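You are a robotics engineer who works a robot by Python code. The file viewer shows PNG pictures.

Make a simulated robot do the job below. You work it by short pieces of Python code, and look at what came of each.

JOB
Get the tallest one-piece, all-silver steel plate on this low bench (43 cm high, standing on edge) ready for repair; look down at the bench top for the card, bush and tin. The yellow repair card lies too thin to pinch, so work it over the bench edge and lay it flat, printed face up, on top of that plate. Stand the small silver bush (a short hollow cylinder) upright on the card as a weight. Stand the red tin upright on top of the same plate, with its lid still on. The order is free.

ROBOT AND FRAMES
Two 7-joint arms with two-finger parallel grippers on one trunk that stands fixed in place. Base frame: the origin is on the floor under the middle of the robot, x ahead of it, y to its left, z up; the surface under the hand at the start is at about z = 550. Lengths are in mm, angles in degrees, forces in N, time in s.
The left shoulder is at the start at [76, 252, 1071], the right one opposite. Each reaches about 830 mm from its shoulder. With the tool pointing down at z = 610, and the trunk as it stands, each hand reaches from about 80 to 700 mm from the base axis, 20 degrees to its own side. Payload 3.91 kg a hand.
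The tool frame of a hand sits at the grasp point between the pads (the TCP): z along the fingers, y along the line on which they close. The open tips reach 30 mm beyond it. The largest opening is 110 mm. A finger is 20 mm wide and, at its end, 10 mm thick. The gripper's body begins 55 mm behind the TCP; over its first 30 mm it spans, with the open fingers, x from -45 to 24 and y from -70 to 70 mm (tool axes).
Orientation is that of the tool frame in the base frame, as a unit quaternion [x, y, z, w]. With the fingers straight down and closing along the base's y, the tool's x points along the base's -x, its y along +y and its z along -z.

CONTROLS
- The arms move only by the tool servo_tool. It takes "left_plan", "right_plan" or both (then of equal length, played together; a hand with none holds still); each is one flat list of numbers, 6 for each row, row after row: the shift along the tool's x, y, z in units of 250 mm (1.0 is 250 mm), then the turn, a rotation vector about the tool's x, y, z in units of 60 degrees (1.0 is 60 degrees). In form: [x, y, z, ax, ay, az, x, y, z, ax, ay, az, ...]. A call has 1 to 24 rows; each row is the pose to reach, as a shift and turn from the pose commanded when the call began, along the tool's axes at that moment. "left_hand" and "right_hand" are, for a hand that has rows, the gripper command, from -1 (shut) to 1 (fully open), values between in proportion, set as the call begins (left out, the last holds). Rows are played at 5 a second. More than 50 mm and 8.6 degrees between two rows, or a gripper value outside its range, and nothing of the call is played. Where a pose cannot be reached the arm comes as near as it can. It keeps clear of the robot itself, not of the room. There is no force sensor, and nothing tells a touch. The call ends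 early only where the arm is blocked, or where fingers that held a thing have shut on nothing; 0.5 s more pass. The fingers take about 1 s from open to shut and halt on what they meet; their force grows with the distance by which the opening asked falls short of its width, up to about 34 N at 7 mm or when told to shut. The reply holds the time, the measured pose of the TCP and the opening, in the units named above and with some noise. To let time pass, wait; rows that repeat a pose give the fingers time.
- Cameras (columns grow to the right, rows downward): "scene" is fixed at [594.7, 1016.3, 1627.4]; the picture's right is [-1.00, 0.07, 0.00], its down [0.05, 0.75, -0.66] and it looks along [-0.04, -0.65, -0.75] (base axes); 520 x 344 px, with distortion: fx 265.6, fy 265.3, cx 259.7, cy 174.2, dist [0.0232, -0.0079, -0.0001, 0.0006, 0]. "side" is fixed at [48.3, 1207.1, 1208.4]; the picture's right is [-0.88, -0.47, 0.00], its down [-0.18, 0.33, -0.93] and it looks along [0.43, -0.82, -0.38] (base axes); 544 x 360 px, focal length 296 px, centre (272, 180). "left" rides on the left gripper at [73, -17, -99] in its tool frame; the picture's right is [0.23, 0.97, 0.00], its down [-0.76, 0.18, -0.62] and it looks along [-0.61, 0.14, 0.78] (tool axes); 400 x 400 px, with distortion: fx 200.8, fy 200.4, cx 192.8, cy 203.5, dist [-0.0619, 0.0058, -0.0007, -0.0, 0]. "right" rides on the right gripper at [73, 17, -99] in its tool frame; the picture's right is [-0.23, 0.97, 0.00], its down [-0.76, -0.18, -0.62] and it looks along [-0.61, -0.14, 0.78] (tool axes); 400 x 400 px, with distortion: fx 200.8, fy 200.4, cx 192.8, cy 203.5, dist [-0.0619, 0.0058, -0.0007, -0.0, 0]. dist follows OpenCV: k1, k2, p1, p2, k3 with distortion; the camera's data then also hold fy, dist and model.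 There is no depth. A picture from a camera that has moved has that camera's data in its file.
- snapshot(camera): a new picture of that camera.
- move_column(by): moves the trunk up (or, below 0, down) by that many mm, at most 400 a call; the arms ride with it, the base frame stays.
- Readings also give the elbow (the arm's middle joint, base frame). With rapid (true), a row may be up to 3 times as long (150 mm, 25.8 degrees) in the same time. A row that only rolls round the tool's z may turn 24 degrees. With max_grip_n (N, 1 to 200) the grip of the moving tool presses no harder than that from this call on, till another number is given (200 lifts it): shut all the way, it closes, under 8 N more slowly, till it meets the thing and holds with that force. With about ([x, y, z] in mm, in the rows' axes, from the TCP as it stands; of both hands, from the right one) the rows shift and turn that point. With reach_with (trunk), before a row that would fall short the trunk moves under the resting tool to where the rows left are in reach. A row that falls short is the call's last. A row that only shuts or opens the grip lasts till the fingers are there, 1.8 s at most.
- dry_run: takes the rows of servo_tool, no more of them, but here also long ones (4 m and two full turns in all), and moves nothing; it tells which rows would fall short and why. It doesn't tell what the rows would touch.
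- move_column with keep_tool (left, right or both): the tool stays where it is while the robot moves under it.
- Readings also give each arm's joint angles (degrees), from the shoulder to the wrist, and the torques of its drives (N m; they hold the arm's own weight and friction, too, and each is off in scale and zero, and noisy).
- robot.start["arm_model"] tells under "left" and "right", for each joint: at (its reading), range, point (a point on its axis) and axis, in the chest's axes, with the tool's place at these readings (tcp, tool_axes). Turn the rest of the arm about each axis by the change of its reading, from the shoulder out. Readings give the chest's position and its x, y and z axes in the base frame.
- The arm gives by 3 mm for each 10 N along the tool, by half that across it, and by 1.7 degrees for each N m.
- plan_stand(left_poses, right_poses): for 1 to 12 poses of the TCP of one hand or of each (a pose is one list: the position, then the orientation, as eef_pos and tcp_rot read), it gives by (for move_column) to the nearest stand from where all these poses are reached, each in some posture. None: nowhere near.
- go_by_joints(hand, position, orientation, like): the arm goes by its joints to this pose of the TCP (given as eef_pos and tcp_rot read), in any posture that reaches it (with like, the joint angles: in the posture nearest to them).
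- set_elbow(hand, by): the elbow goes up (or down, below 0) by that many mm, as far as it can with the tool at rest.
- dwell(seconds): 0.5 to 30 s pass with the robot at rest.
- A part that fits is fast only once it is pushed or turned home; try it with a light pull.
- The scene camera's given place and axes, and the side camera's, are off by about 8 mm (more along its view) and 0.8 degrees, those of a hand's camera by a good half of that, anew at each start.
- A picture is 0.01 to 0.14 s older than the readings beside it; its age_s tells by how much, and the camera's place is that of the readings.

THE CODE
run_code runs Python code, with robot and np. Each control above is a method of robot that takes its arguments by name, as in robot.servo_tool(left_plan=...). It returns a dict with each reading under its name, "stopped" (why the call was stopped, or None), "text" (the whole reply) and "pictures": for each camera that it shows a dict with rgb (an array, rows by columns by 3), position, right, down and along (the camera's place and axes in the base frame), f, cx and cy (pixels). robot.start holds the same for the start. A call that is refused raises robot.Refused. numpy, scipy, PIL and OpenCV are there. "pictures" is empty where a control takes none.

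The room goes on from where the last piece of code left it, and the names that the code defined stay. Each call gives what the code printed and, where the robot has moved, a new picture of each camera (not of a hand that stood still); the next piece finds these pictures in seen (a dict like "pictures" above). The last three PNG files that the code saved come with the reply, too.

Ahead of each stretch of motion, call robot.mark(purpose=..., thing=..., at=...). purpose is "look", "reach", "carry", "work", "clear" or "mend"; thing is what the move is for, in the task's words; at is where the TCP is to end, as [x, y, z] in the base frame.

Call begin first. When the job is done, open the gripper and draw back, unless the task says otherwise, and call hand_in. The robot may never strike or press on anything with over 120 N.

Request:
begin()

```text
The code runs in /workdir/runs/start0.
clock: 0.0
left_eef_pos: [349.7, 416.3, 1174.7]
left_tcp_rot: [0.0, 1.0, 0.0, 0.0]
left_opening: 110.0
left_joint angles: [37.8, 121.6, 24.4, 105.9, 130.6, -106.7, 27.4]
left_joint torques: [6.3, 10.2, 6.59, -4.24, 0.04, -0.03, -0.04]
left_elbow: [84.4, 527.2, 1259.3]
right_eef_pos: [358.9, 69.4, 1237.4]
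right_tcp_rot: [-0.001, 1.0, 0.0, 0.001]
right_opening: 109.9
right_joint angles: [159.3, -3.9, -69.5, 70.8, -56.7, 115.2, -90.7]
right_joint torques: [14.62, 2.81, 5.45, -3.02, 0.18, -0.2, 0.28]
right_elbow: [329.6, -200.7, 1281.3]
trunk travel left (down, up): [-335.0, 180.0]
chest position: [58.8, 1.0, 1081.6]
chest axes: [[0.8509, 0.0, -0.5254], [0.0, 1.0, 0.0], [0.5254, 0.0, 0.8509]]
at 0 s; pictures: scene, right, left, side
```

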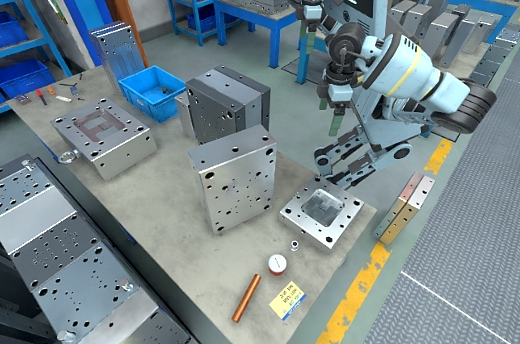

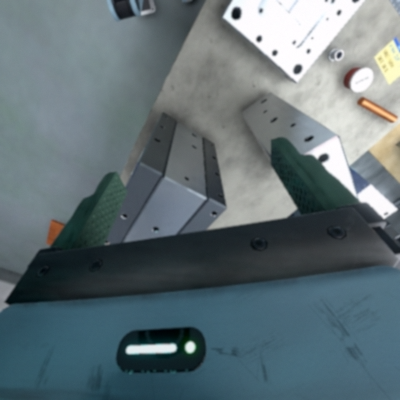

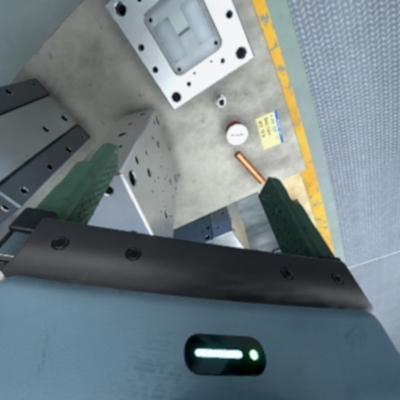

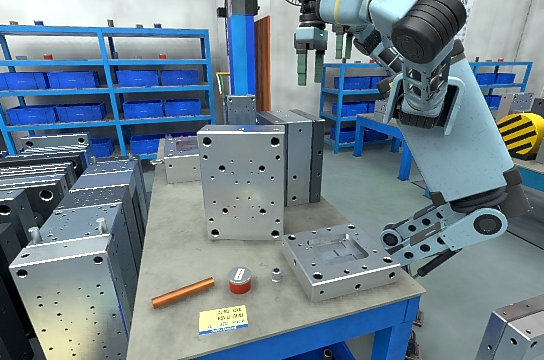

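```python
import cv2, json
from PIL import Image
S=robot.start
print(S.keys())
print(S['text'])
for k,p in S['pictures'].items():
    print(k,{a:(b if a!='rgb' else b.shape) for a,b in p.items()})
print(json.dumps(S['arm_model'],default=str))
P0=dict(S['pictures'])
def show(p,name,box=None,s=3):
    im=p['rgb'] if isinstance(p,dict) else p
    im=np.asarray(im).astype(np.uint8)
    if box: im=im[box[1]:box[3],box[0]:box[2]]
    im=cv2.resize(im,None,fx=s,fy=s,interpolation=cv2.INTER_CUBIC)
    Image.fromarray(im).save(name)
show(P0['scene'],'a.png');show(P0['side'],'b.png');show(P0['left'],'c.png')
```

```text
dict_keys(['stopped', 'text', 'clock', 'left_eef_pos', 'left_tcp_rot', 'left_opening', 'left_joint angles', 'left_joint torques', 'left_elbow', 'right_eef_pos', 'right_tcp_rot', 'right_opening', 'right_joint angles', 'right_joint torques', 'right_elbow', 'trunk travel left (down, up)', 'chest position', 'chest axes', 'pictures', 'arm_model'])
clock: 0.0
left_eef_pos: [349.7, 416.3, 1174.7]
left_tcp_rot: [0.0, 1.0, 0.0, 0.0]
left_opening: 110.0
left_joint angles: [37.8, 121.6, 24.4, 105.9, 130.6, -106.7, 27.4]
left_joint torques: [6.3, 10.2, 6.59, -4.24, 0.04, -0.03, -0.04]
left_elbow: [84.4, 527.2, 1259.3]
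right_eef_pos: [358.9, 69.4, 1237.4]
right_tcp_rot: [-0.001, 1.0, 0.0, 0.001]
right_opening: 109.9
right_joint angles: [159.3, -3.9, -69.5, 70.8, -56.7, 115.2, -90.7]
right_joint torques: [14.62, 2.81, 5.45, -3.02, 0.18, -0.2, 0.28]
right_elbow: [329.6, -200.7, 1281.3]
trunk travel left (down, up): [-335.0, 180.0]
chest position: [58.8, 1.0, 1081.6]
chest axes: [[0.8509, 0.0, -0.5254], [0.0, 1.0, 0.0], [0.5254, 0.0, 0.8509]]
scene {'position': array([ 594.7, 1016.3, 1627.4]), 'right': array([-0.9979,  0.0652,  0.    ]), 'down': array([ 0.0492,  0.7532, -0.6559]), 'along': array([-0.0428, -0.6545, -0.7548]), 'f': 265.6, 'cx': 259.7, 'cy': 174.2, 'fy': 265.3, 'dist': array([ 0.0232, -0.0079, -0.0001,  0.0006,  0.    ]), 'model': 'radial', 'age_s': 0.101, 'rgb': (344, 520, 3)}
right {'position': array([ 287.6,   86.5, 1336. ]), 'right': array([2.272e-01, 9.739e-01, 9.000e-04]), 'down': array([ 0.7615, -0.1783,  0.6232]), 'along': array([ 0.607 , -0.1409, -0.7821]), 'f': 200.8, 'cx': 192.8, 'cy': 203.5, 'fy': 200.4, 'dist': array([-0.0619,  0.0058, -0.0007, -0.    ,  0.    ]), 'model': 'radial', 'age_s': 0.106, 'rgb': (400, 400, 3)}
left {'position': array([ 277. ,  399.1, 1271.7]), 'right': array([-2.271e-01,  9.738e-01,  3.000e-04]), 'down': array([0.7624, 0.1777, 0.6222]), 'along': array([ 0.6058,  0.1415, -0.7828]), 'f': 200.8, 'cx': 192.8, 'cy': 203.5, 'fy': 200.4, 'dist': array([-0.0619,  0.0058, -0.0007, -0.    ,  0.    ]), 'model': 'radial', 'age_s': 0.107, 'rgb': (400, 400, 3)}
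side {'position': array([  48.3, 1207.1, 1208.4]), 'right': array([-0.8836, -0.4683,  0.    ]), 'down': array([-0.177 ,  0.334 , -0.9258]), 'along': array([ 0.4335, -0.818 , -0.378 ]), 'f': 296.2, 'cx': 272.0, 'cy': 180.0, 'age_s': 0.105, 'rgb': (360, 544, 3)}
{"left": {"at": [37.78, 121.57, 24.38, 105.88, 130.56, -106.66, 27.41], "range": [[-66.0, 170.0], [-23.0, 147.0], [-147.0, 147.0], [2.0, 144.0], [-164.0, 164.0], [-115.0, 115.0], [-172.0, 172.0]], "point": [[20.0, 182.0, 0.0], [20.0, 252.0, 0.0], [-12.0, 337.1, 41.3], [-71.6, 529.1, 162.8], [-20.4, 508.5, 249.5], [99.3, 416.4, 393.8], [128.2, 416.4, 347.0]], "axis": [[0.0, -1.0, 0.0], [0.7904, 0.0, 0.6126], [0.3207, -0.852, -0.4138], [0.8016, 0.4769, -0.3606], [-0.573, 0.441, -0.6907], [-0.3918, -0.8877, -0.2418], [-0.5253, 0.0001, 0.8509]], "slides": [false, false, false, false, false, false, false], "tcp": [199.1, 416.4, 232.1], "tool_axes": [[-0.8509, 0.0, -0.5253], [0.0, 1.0, -0.0001], [0.5253, -0.0001, -0.8509]]}, "right": {"at": [159.33, -3.9, -69.51, 70.82, -56.73, 115.16, -90.66], "range": [[-66.0, 170.0], [-23.0, 147.0], [-147.0, 147.0], [2.0, 144.0], [-164.0, 164.0], [-115.0, 115.0], [-172.0, 172.0]], "point": [[20.0, -182.0, 0.0], [20.0, -252.0, 0.0], [55.2, -245.2, 93.2], [126.7, -201.3, 312.6], [119.0, -119.7, 374.5], [74.2, 69.4, 451.2], [103.1, 69.4, 404.4]], "axis": [[0.0, -1.0, 0.0], [0.9356, 0.0, -0.3531], [0.3522, 0.068, 0.9334], [-0.868, -0.3492, 0.353], [-0.2148, 0.905, 0.3672], [-0.8505, 0.0115, -0.5259], [0.5259, 0.0001, -0.8505]], "slides": [false, false, false, false, false, false, false], "tcp": [174.1, 69.4, 289.6], "tool_axes": [[-0.8505, -0.0001, -0.5259], [-0.0001, 1.0, 0.0], [0.5259, 0.0001, -0.8505]]}}
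at 0 s; pictures: a.png, b.png, c.png
```

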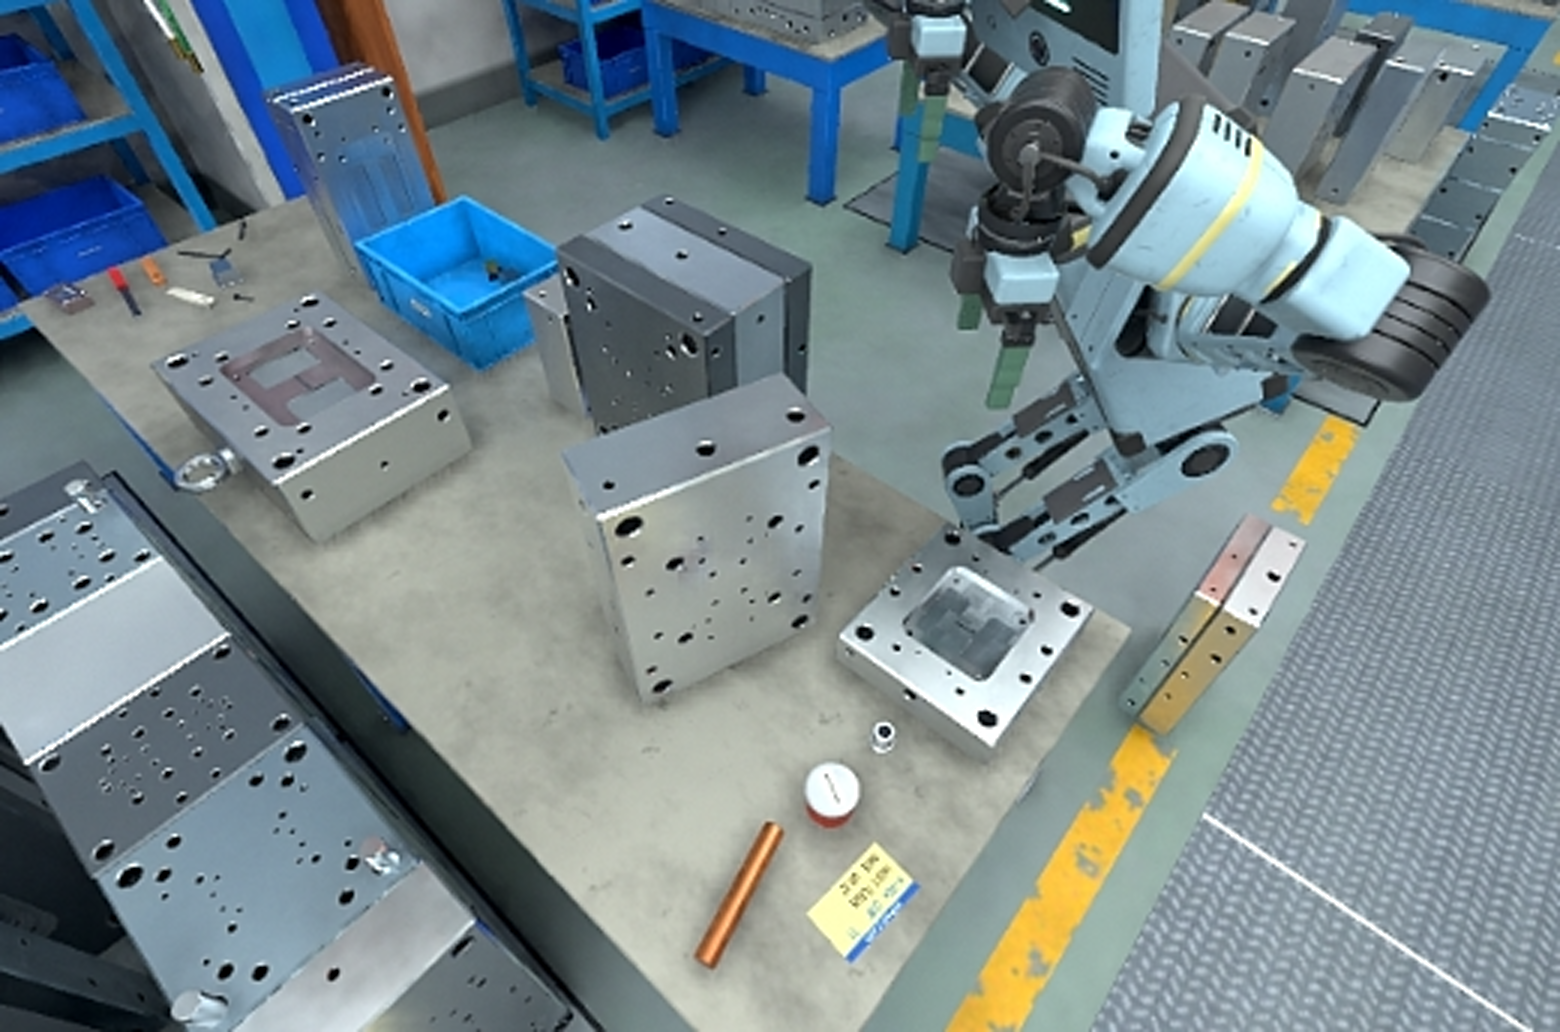

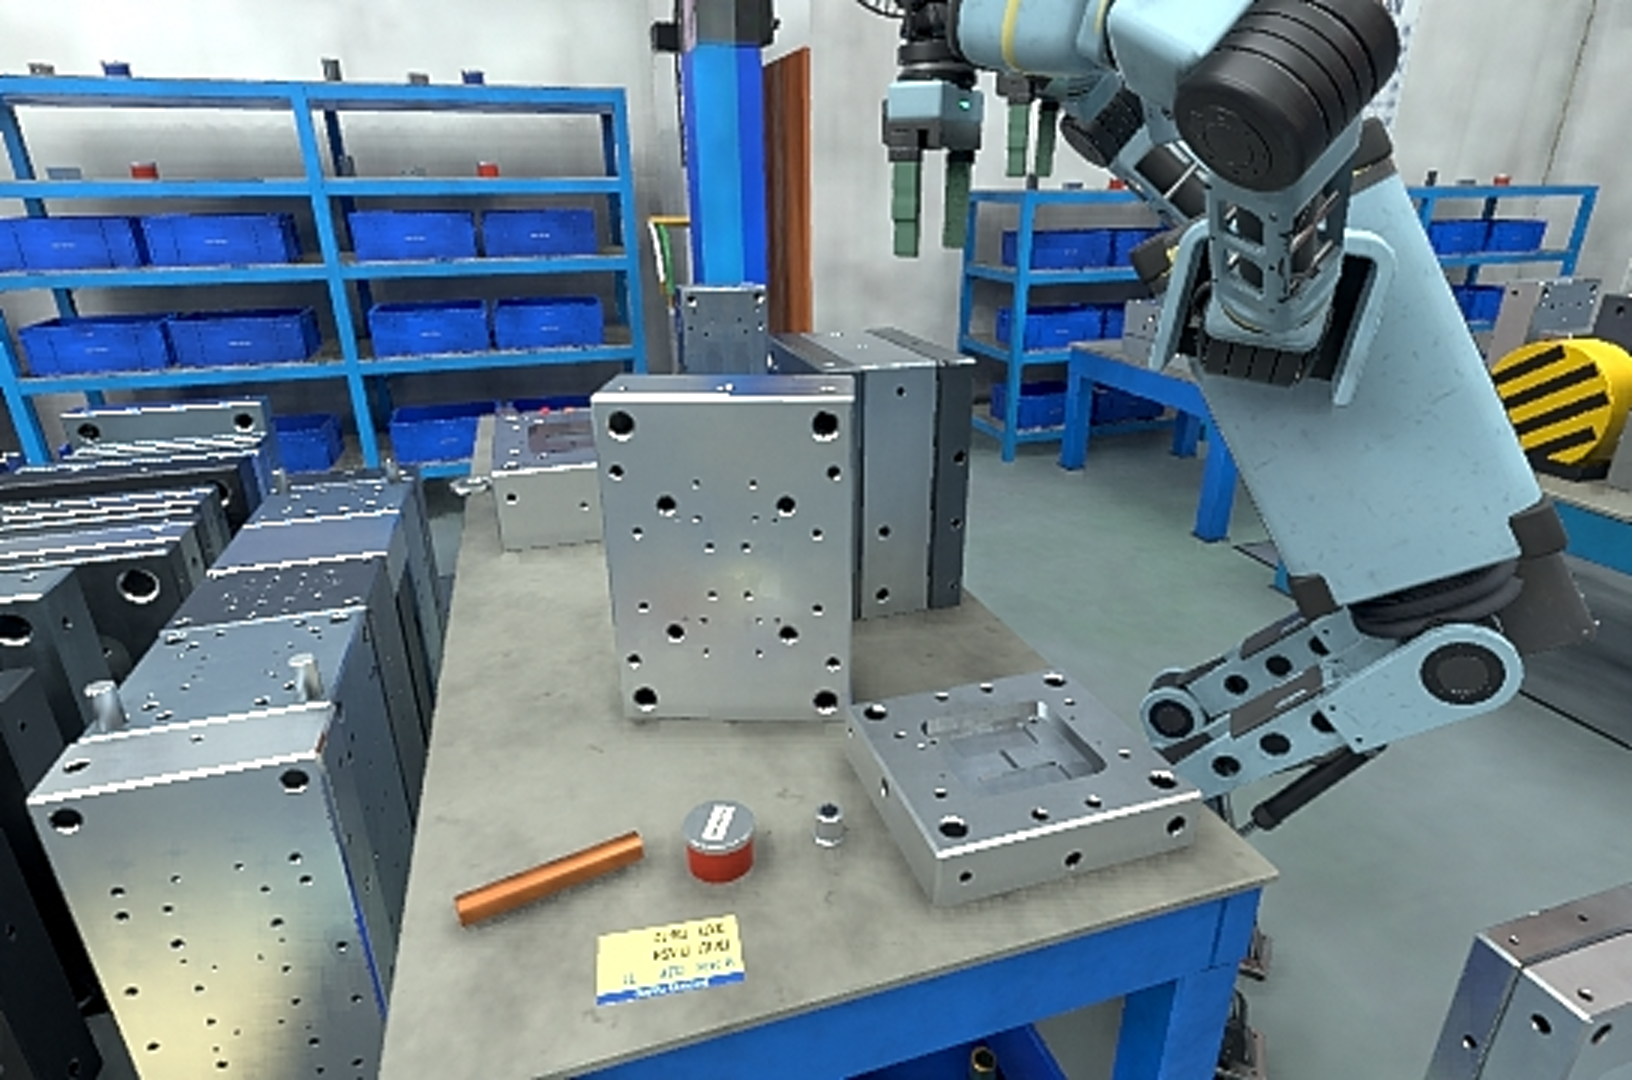

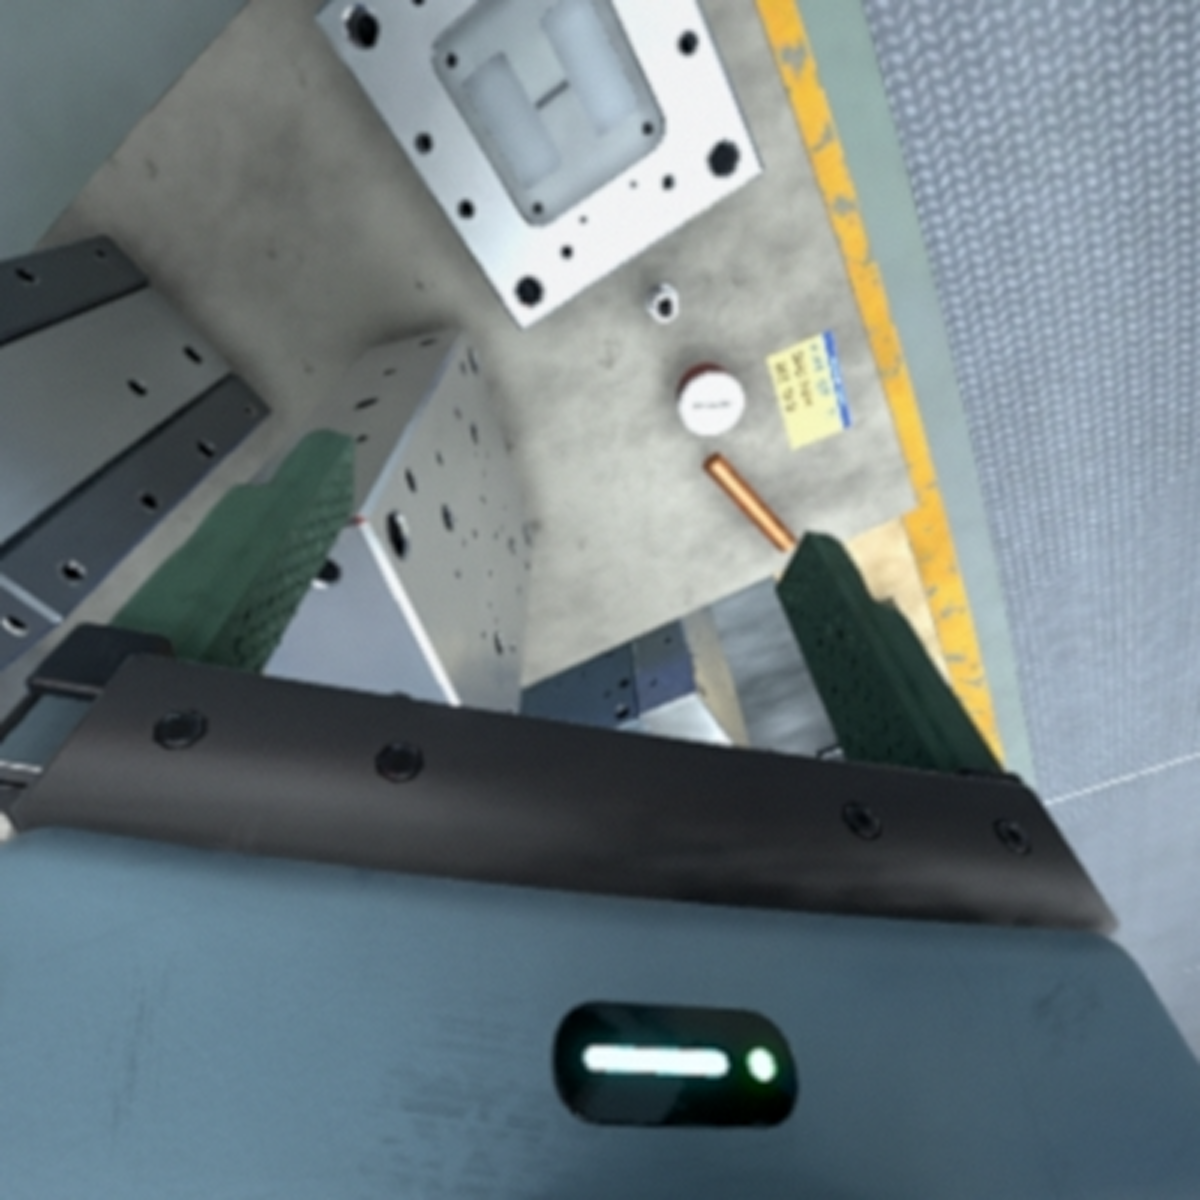

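```python
def avg(cam,n=6):
    ps=[robot.snapshot(camera=cam)['pictures'][cam] for _ in range(n)]
    p=dict(ps[-1]); p['rgb']=np.mean([q['rgb'].astype(float) for q in ps],0)
    for k in ['position','right','down','along']: p[k]=np.mean([q[k] for q in ps],0)
    return p
def Kd(p):
    return np.array([[p['f'],0,p['cx']],[0,p.get('fy',p['f']),p['cy']],[0,0,1.]]),np.array(p.get('dist',np.zeros(5)),float)
def Rc(p): return np.array([p['right'],p['down'],p['along']]).T
def ray(p,uv):
    K,d=Kd(p); x=cv2.undistortPointsIter(np.array([[uv]],float),K,d,None,None,(3,50,1e-9))[0,0]
    v=Rc(p)@np.array([x[0],x[1],1]); return np.array(p['position'],float),v/np.linalg.norm(v)
def proj(p,X):
    K,d=Kd(p); X=np.atleast_2d(np.array(X,float)); c=(X-p['position'])@Rc(p)
    return cv2.projectPoints(c,np.zeros(3),np.zeros(3),K,d)[0][:,0]
def onz(p,uv,z):
    o,v=ray(p,uv); return o+v*(z-o[2])/v[2]
def tri(obs):
    A=np.zeros((3,3));b=np.zeros(3);rs=[ray(p,uv) for p,uv in obs]
    for o,v in rs:
        M=np.eye(3)-np.outer(v,v);A+=M;b+=M@o
    X=np.linalg.solve(A,b)
    return X,[round(float(np.linalg.norm(np.cross(X-o,v))),1) for o,v in rs]
def zoom(p,name,box,s=8,pts=None,step=10,lines=None):
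    im=np.clip(p['rgb'],0,255).astype(np.uint8)[box[1]:box[3],box[0]:box[2]]
    im=np.ascontiguousarray(cv2.resize(im,None,fx=s,fy=s,interpolation=cv2.INTER_CUBIC))
    f=lambda u,v:(int(round((u-box[0]+.5)*s-.5)),int(round((v-box[1]+.5)*s-.5)))
    for u in range((box[0]+step-1)//step*step,box[2],step):
        x=f(u,0)[0]; cv2.line(im,(x,0),(x,8),(255,0,255),1); cv2.putText(im,str(u),(x-12,22),0,0.4,(255,0,255),1)
    for v in range((box[1]+step-1)//step*step,box[3],step):
        y=f(0,v)[1]; cv2.line(im,(0,y),(8,y),(255,0,255),1); cv2.putText(im,str(v),(10,y+4),0,0.4,(255,0,255),1)
    if pts is not None:
        for u,v in pts: cv2.circle(im,f(u,v),2,(255,0,0),-1)
    if lines is not None:
        for L in lines:
            for a,b in zip(L[:-1],L[1:]): cv2.line(im,f(*a),f(*b),(255,0,0),1,cv2.LINE_AA)
    Image.fromarray(im).save(name)
def unz(box,s,x,y): return ((x+.5)/s-.5+box[0],(y+.5)/s-.5+box[1])
np.set_printoptions(precision=2,suppress=True)
A0={c:avg(c) for c in ['scene','side','left','right']}
zoom(A0['scene'],'a.png',(220,195,390,344),8)
zoom(A0['side'],'b.png',(140,250,310,360),8)
zoom(A0['left'],'c.png',(200,70,320,190),10)
```

```text
at 0 s; pictures: a.png, b.png, c.png
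```

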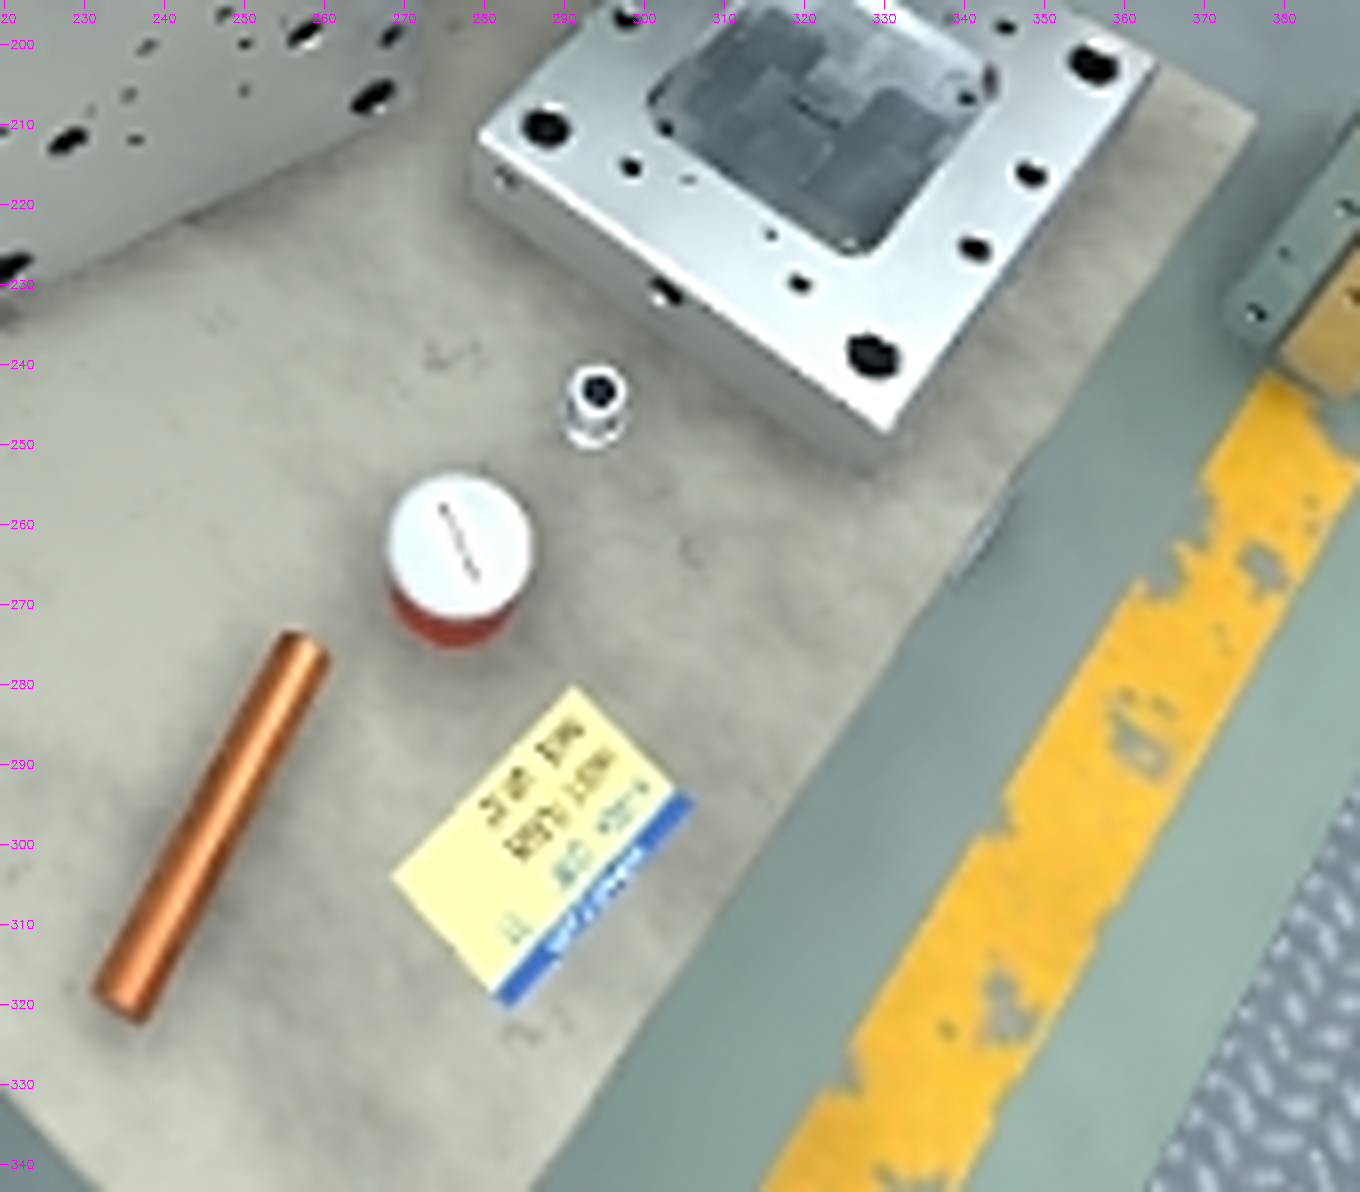

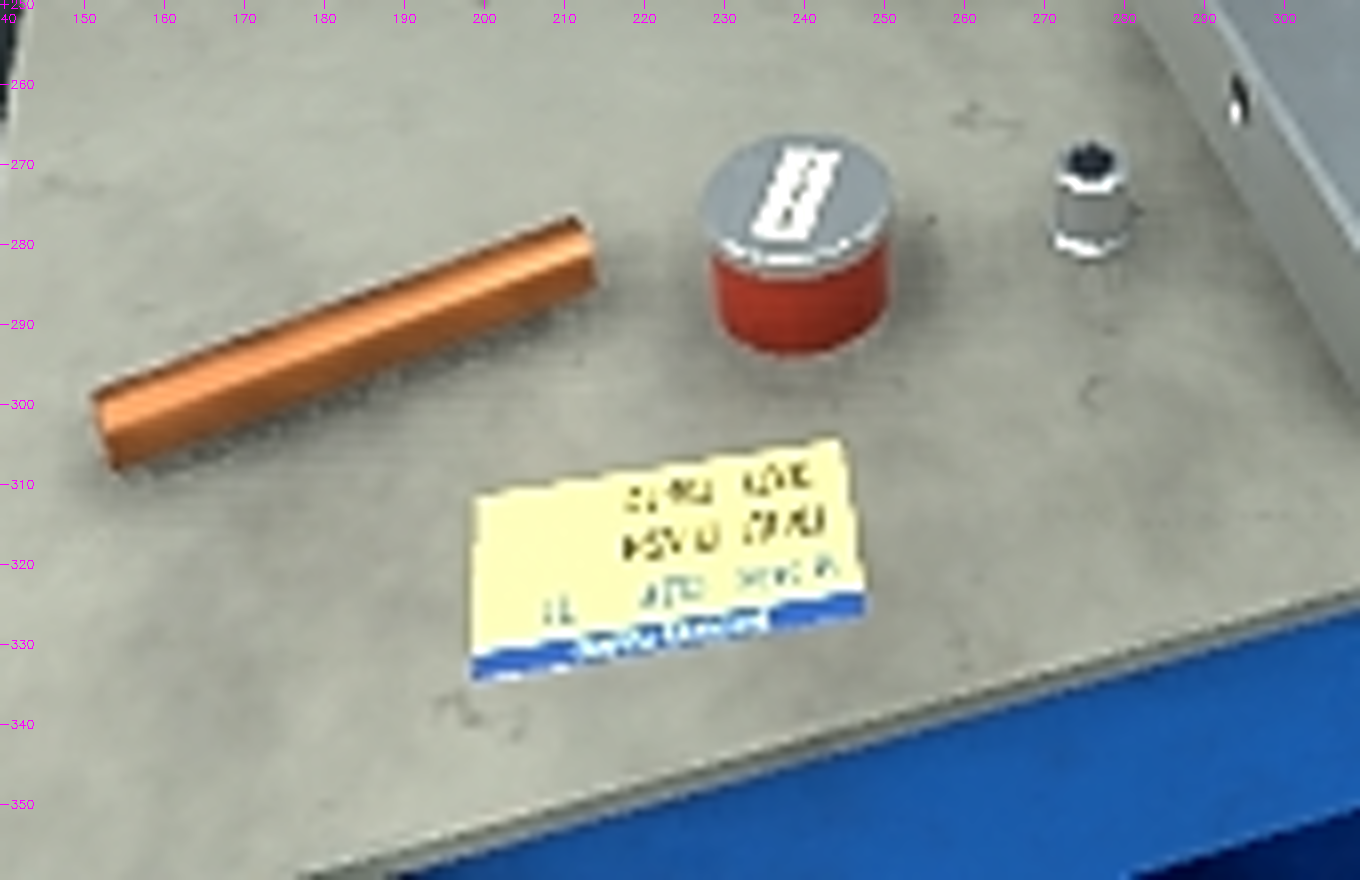

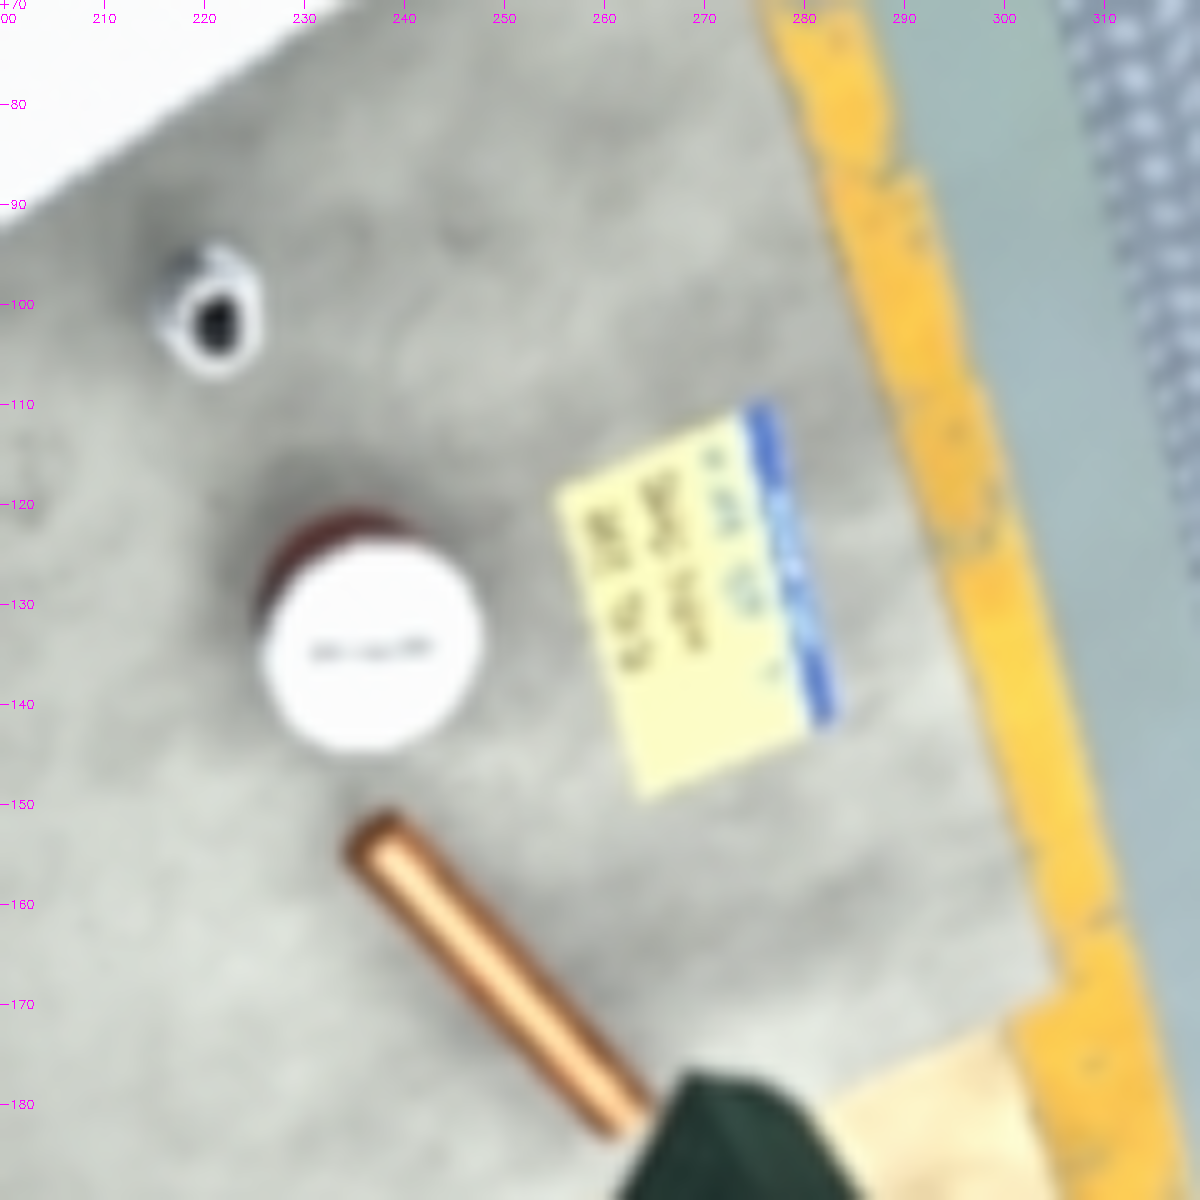

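```python
OB={}
def add(name,cam,box,s,x,y): OB.setdefault(name,{})[cam]=unz(box,s,x,y)
b=(220,195);s=8
for n,x,y in [('cA',573,683),('cB',696,803),('cC',506,1012),('cD',389,877),('bush',598,391),('tin',460,545),('h1',546,129),('h2',873,357),('h3',1093,65),('benchNR',1259,118)]: add(n,'scene',b,s,x,y)
b=(140,250)
for n,x,y in [('cA',841,437),('cB',868,614),('cC',469,684),('cD',474,496),('bush',1090,162),('tin',797,195)]: add(n,'side',b,s,x,y)
b=(200,70);s=10
for n,x,y in [('cA',552,490),('cB',768,396),('cC',838,724),('cD',641,804),('bush',217,325),('tin',372,648),('benchFar',1063,988)]: add(n,'left',b,s,x,y)
zoom(A0['scene'],'a.png',(175,110,345,245),8)
zoom(A0['side'],'b.png',(185,110,435,310),6)
zoom(A0['right'],'c.png',(215,0,400,200),6)
```

```text
at 0 s; pictures: a.png, b.png, c.png
```

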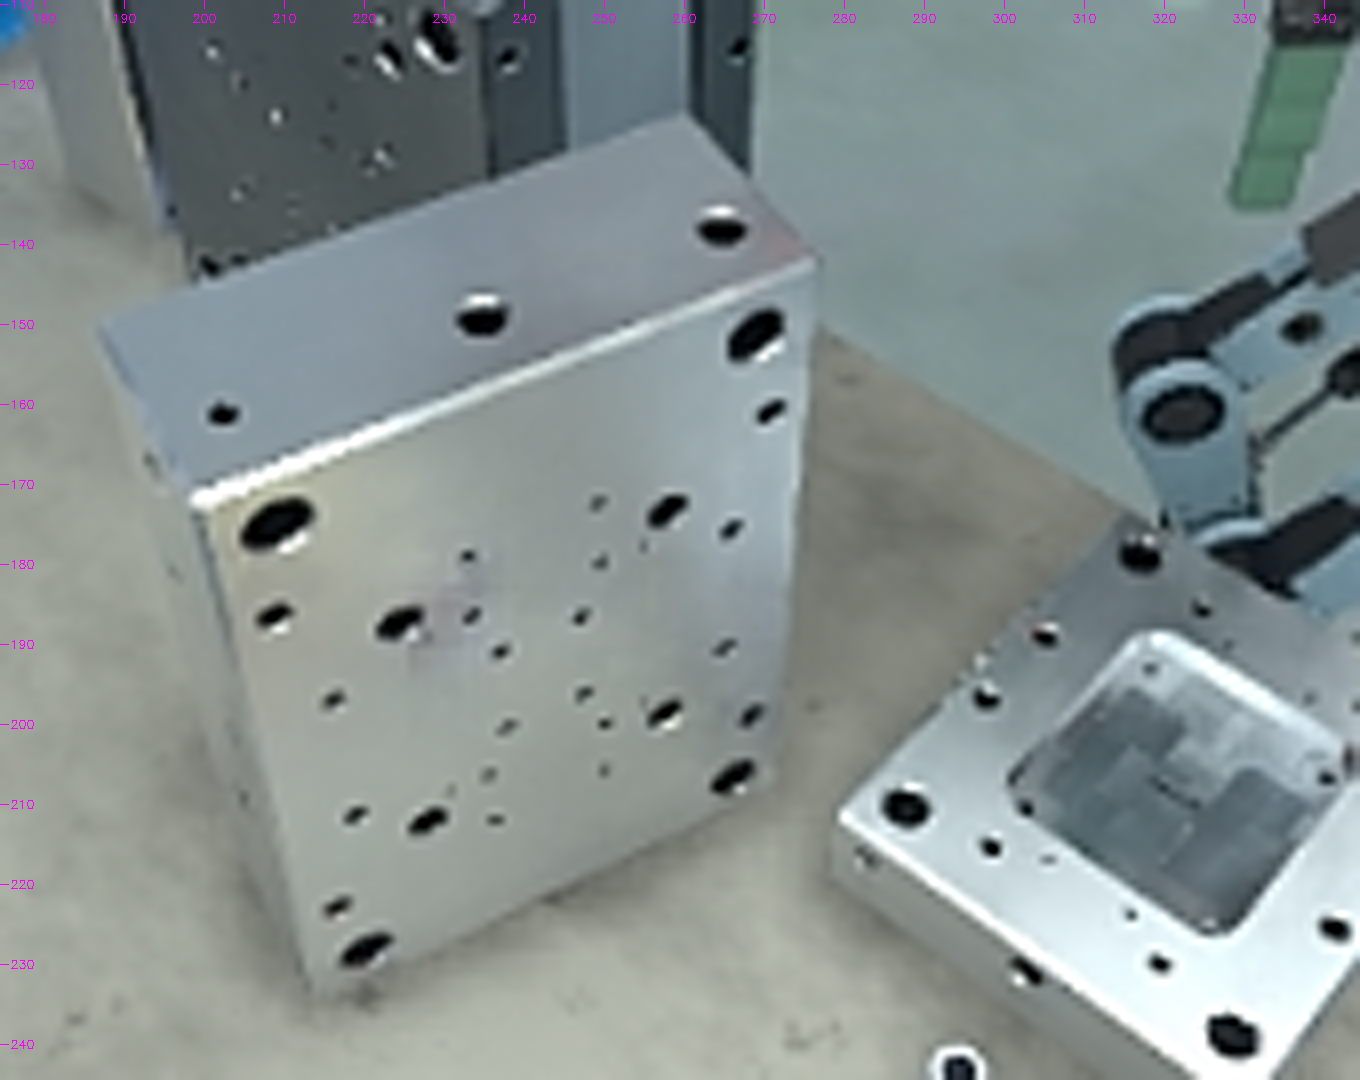

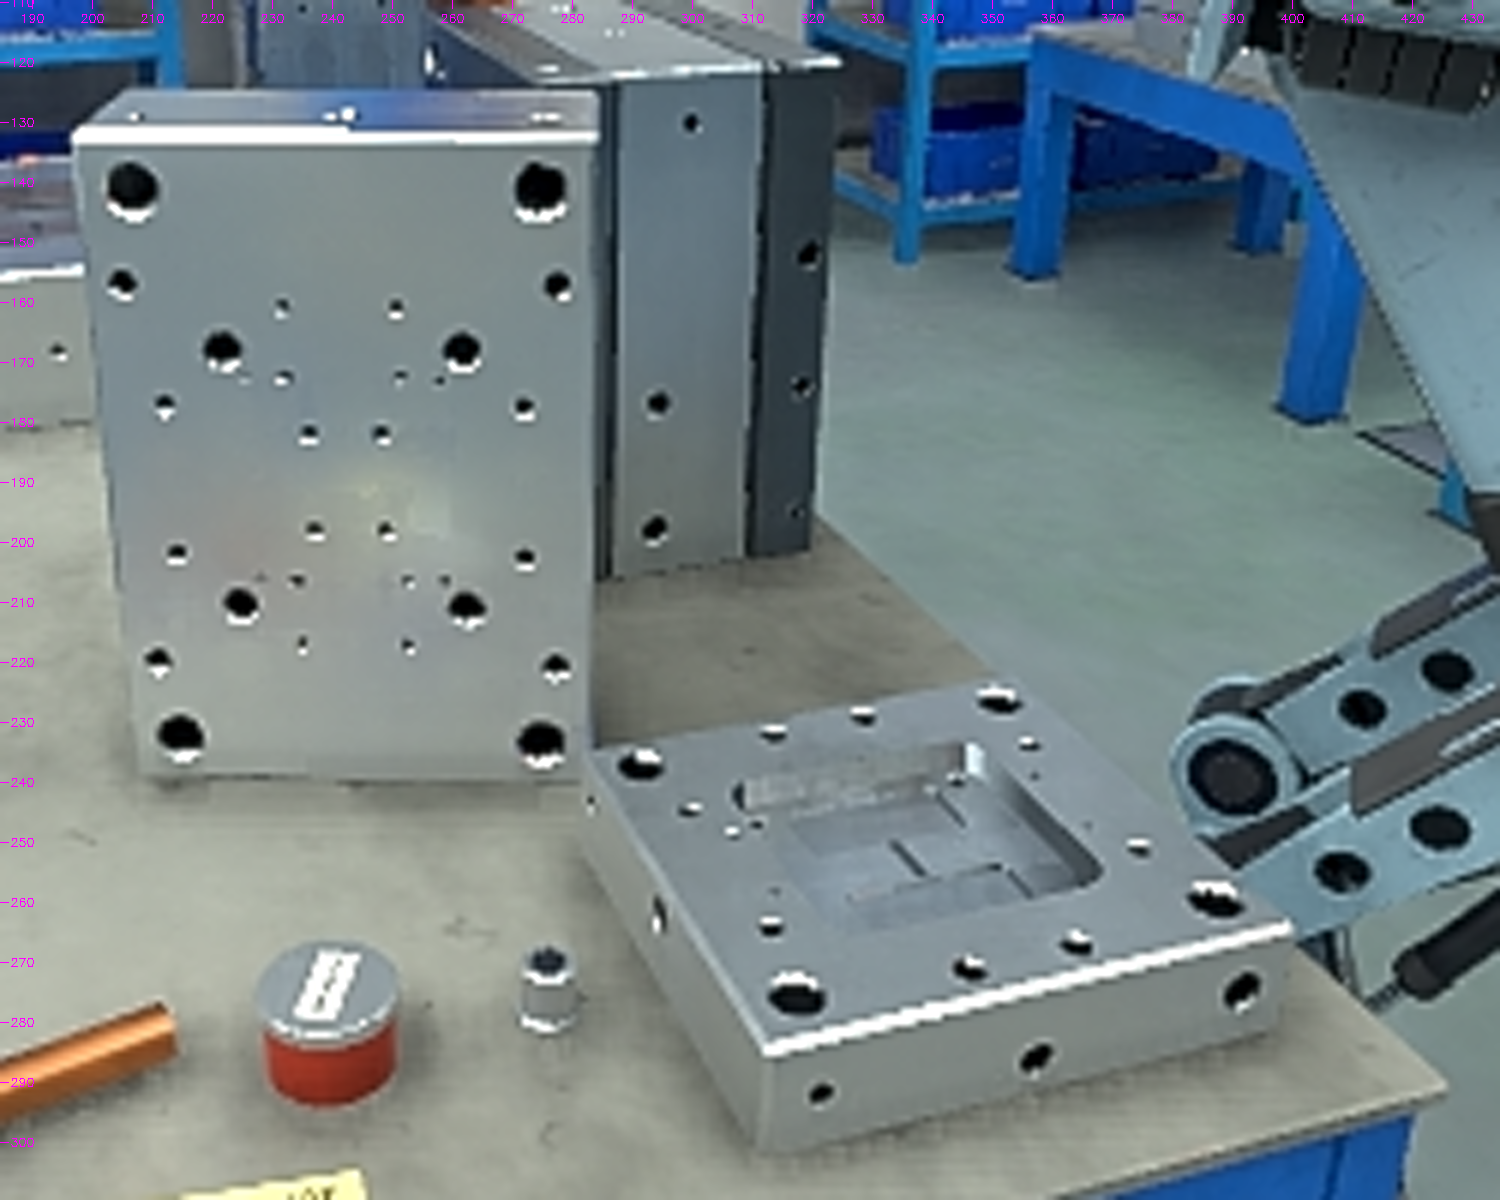

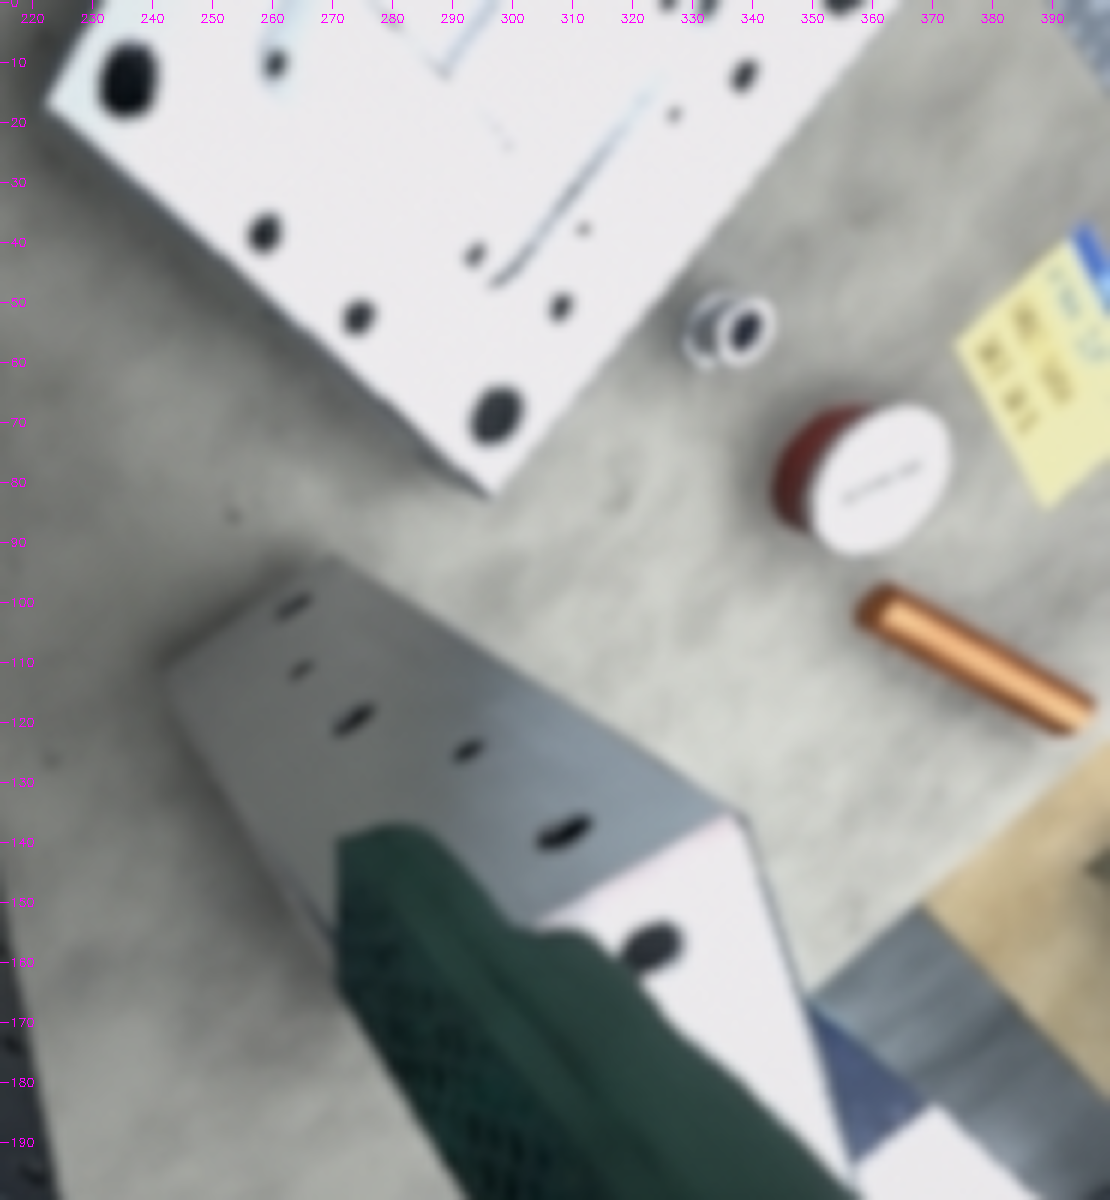

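```python
zoom(A0['left'],'a.png',(80,0,270,240),5)
```

```text
at 0 s; pictures: a.png
```

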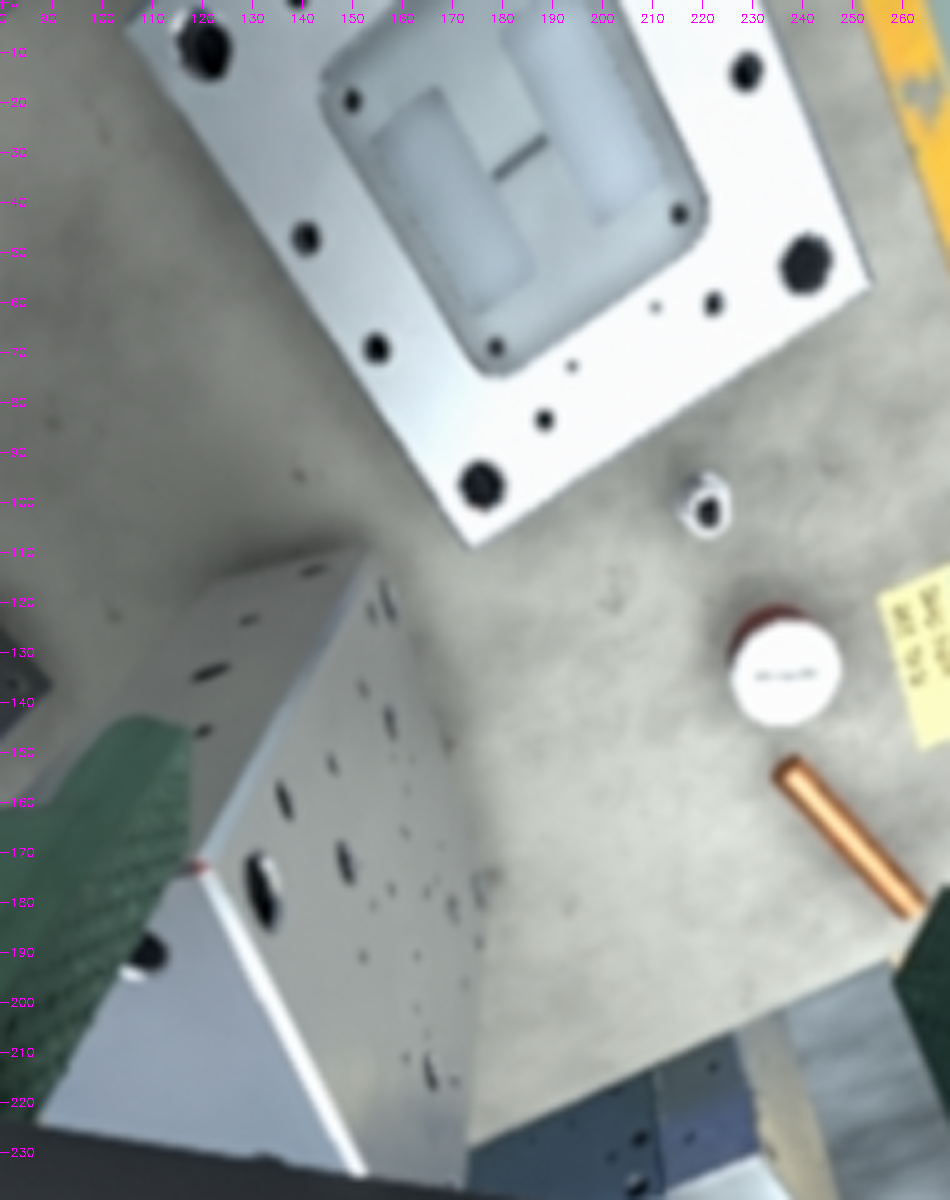

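```python
b=(175,110);s=8
for n,x,y in [('pNF',815,260),('pNB',687,112),('pFB',97,325),('pFF',194,495),('th1',721,227),('th2',483,316),('th3',222,412),('f1',279,527),('f2',756,337),('f3',367,951),('f4',733,778),('h4',1139,552),('f5',401,625),('f6',668,512),('s1',991,846),('s2',1159,963),('s3',987,697),('s4',1045,634)]: add(n,'scene',b,s,x,y)
b=(185,110);s=6
for n,x,y in [('pNF',597,133),('pNB',597,92),('pFB',124,90),('pFF',74,132),('th1',545,119),('th2',341,118),('th3',135,118),('f1',133,191),('f2',540,192),('f3',181,738),('f4',541,744),('h1',641,763),('h2',797,993),('h3',1216,898),('h4',998,698),('benchNR',1447,1084),('f5',223,352),('f6',462,353),('s1',690,807),('s2',770,924),('s3',774,732),('s4',863,715)]: add(n,'side',b,s,x,y)
b=(215,0);s=6
for n,x,y in [('h4',128,80),('h1',497,415),('bush',744,330),('tin',880,479),('cA',952,345),('cD',1047,513),('cB',1086,218),('pNF',737,815),('th1',651,947),('s1',561,307),('s2',743,75),('s3',359,317),('s4',264,233)]: add(n,'right',b,s,x,y)
b=(80,0);s=5
for n,x,y in [('h4',202,45),('h1',482,485),('h2',806,264),('pNF',201,868),('s1',545,420),('s2',713,303),('s3',376,348),('s4',306,238)]: add(n,'left',b,s,x,y)
for n,o in OB.items():
    if len(o)>1: print(n,*tri([(A0[c],uv) for c,uv in o.items()]))
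from scipy.optimize import least_squares
from scipy.spatial.transform import Rotation as Rot
cams=['scene','side','left','right']
def corr(p,c6):
    q=dict(p);R=Rc(p);R2=R@Rot.from_rotvec(np.radians(c6[3:])).as_matrix()
    q['position']=p['position']+R@c6[:3];q['right'],q['down'],q['along']=R2.T;return q
names=[n for n in OB if len(OB[n])>1]
X0=np.array([tri([(A0[c],uv) for c,uv in OB[n].items()])[0] for n in names])
sig={'scene':[5,5,8,.5,.5,.5],'side':[5,5,8,.5,.5,.5],'left':[2.5,2.5,4,.3,.3,.3],'right':[2.5,2.5,4,.3,.3,.3]}
def res(x):
    C={c:corr(A0[c],x[6*i:6*i+6]) for i,c in enumerate(cams)};X=dict(zip(names,x[24:].reshape(-1,3)));r=[]
    for n in names:
        for c,uv in OB[n].items(): r+=list((proj(C[c],X[n])[0]-uv)/0.4)
    for i,c in enumerate(cams): r+=list(x[6*i:6*i+6]/sig[c])
    for g in (['cA','cB','cC','cD','benchNR'],['h1','h2','h3','h4','s1','s2','s3','s4'],['th1','th2','th3']):
        z=np.array([X[n][2] for n in g]); r+=list((z-z.mean())/0.5)
    return np.array(r)
sol=least_squares(res,np.r_[np.zeros(24),X0.ravel()],loss='soft_l1')
print(sol.cost,sol.x[:24].reshape(4,6))
CC={c:sol.x[6*i:6*i+6] for i,c in enumerate(cams)}
XX=dict(zip(names,sol.x[24:].reshape(-1,3)))
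for n in names: print(n,XX[n])
```

```text
cA [428.86 657.67 553.11] [19.1, 5.3, 11.5, 12.6]
cB [379.75 717.19 553.1 ] [17.9, 6.2, 9.9, 12.7]
cC [485.31 794.59 536.58] [12.4, 2.2, 11.7]
cD [529.09 740.23 551.97] [17.8, 5.3, 11.6, 13.2]
bush [398.43 520.   587.72] [19.1, 4.3, 9.5, 11.7]
tin [482.39 602.03 598.01] [17.7, 3.6, 10.1, 11.6]
h1 [409.06 378.69 624.61] [19.3, 2.1, 11.0, 9.9]
h2 [262.4  519.32 615.14] [13.3, 2.1, 11.7]
h3 [ 92.61 325.46 598.16] [5.0, 5.0]
benchNR [-35.33 318.29 518.47] [4.5, 4.5]
pNF [475.61 315.07 979.85] [14.4, 1.3, 7.9, 7.2]
pNB [537.07 187.57 974.33] [1.0, 1.0]
pFB [807.59 322.46 975.01] [0.6, 0.6]
pFF [757.02 426.88 974.74] [1.4, 1.4]
th1 [519.18 293.62 982.26] [12.1, 2.0, 11.0]
th2 [637.87 328.08 975.54] [0.5, 0.5]
th3 [749.31 380.9  975.04] [1.8, 1.8]
f1 [727.57 415.3  940.04] [0.6, 0.6]
f2 [513.34 312.03 940.88] [1.0, 1.0]
f3 [733.45 405.06 559.44] [2.1, 2.1]
f4 [516.6  299.65 558.83] [0.1, 0.1]
h4 [241.29 209.4  629.8 ] [22.0, 5.2, 11.3, 8.8]
f5 [686.46 392.95 839.67] [1.1, 1.1]
f6 [556.19 329.84 840.21] [0.1, 0.1]
s1 [366.49 406.88 625.97] [19.1, 3.5, 10.4, 9.1]
s2 [289.81 482.78 626.11] [18.7, 4.4, 10.9, 8.6]
s3 [352.26 308.79 626.37] [20.2, 4.2, 11.0, 9.2]
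s4 [309.95 265.79 627.09] [20.9, 4.1, 11.0, 9.2]
18.39283025343596 [[ 1.48  0.91 -1.96 -0.63  1.02 -0.19]
 [-1.41  1.79  0.78 -0.19  0.32  0.29]
 [-1.29 -1.38 -4.27 -0.6   0.42  0.28]
 [ 1.43  1.22  1.39 -0.13 -0.35 -0.54]]
cA [424.06 663.45 547.37]
cB [375.   723.62 547.33]
cC [476.2  805.35 547.2 ]
cD [524.61 745.7  547.41]
bush [393.11 524.96 581.32]
tin [477.58 606.97 593.13]
h1 [403.3  382.22 618.43]
h2 [254.32 530.91 618.46]
h3 [ 83.81 360.3  618.5 ]
benchNR [-38.58 360.48 547.29]
pNF [470.64 317.38 975.8 ]
pNB [519.87 208.84 974.35]
pFB [786.69 339.45 974.59]
pFF [738.13 441.51 974.75]
th1 [511.36 296.49 976.2 ]
th2 [619.95 345.96 976.04]
th3 [729.6  397.54 976.01]
f1 [708.5  431.23 941.07]
f2 [497.02 331.68 942.47]
f3 [707.41 431.56 576.08]
f4 [495.5  331.52 576.61]
h4 [233.83 211.69 618.55]
f5 [666.2  412.41 844.15]
f6 [537.95 351.81 845.07]
s1 [360.9  410.85 618.49]
s2 [283.74 487.63 618.49]
s3 [346.29 312.1  618.45]
s4 [303.47 268.81 618.42]
at 0 s; pictures: none, as the robot has not moved
```

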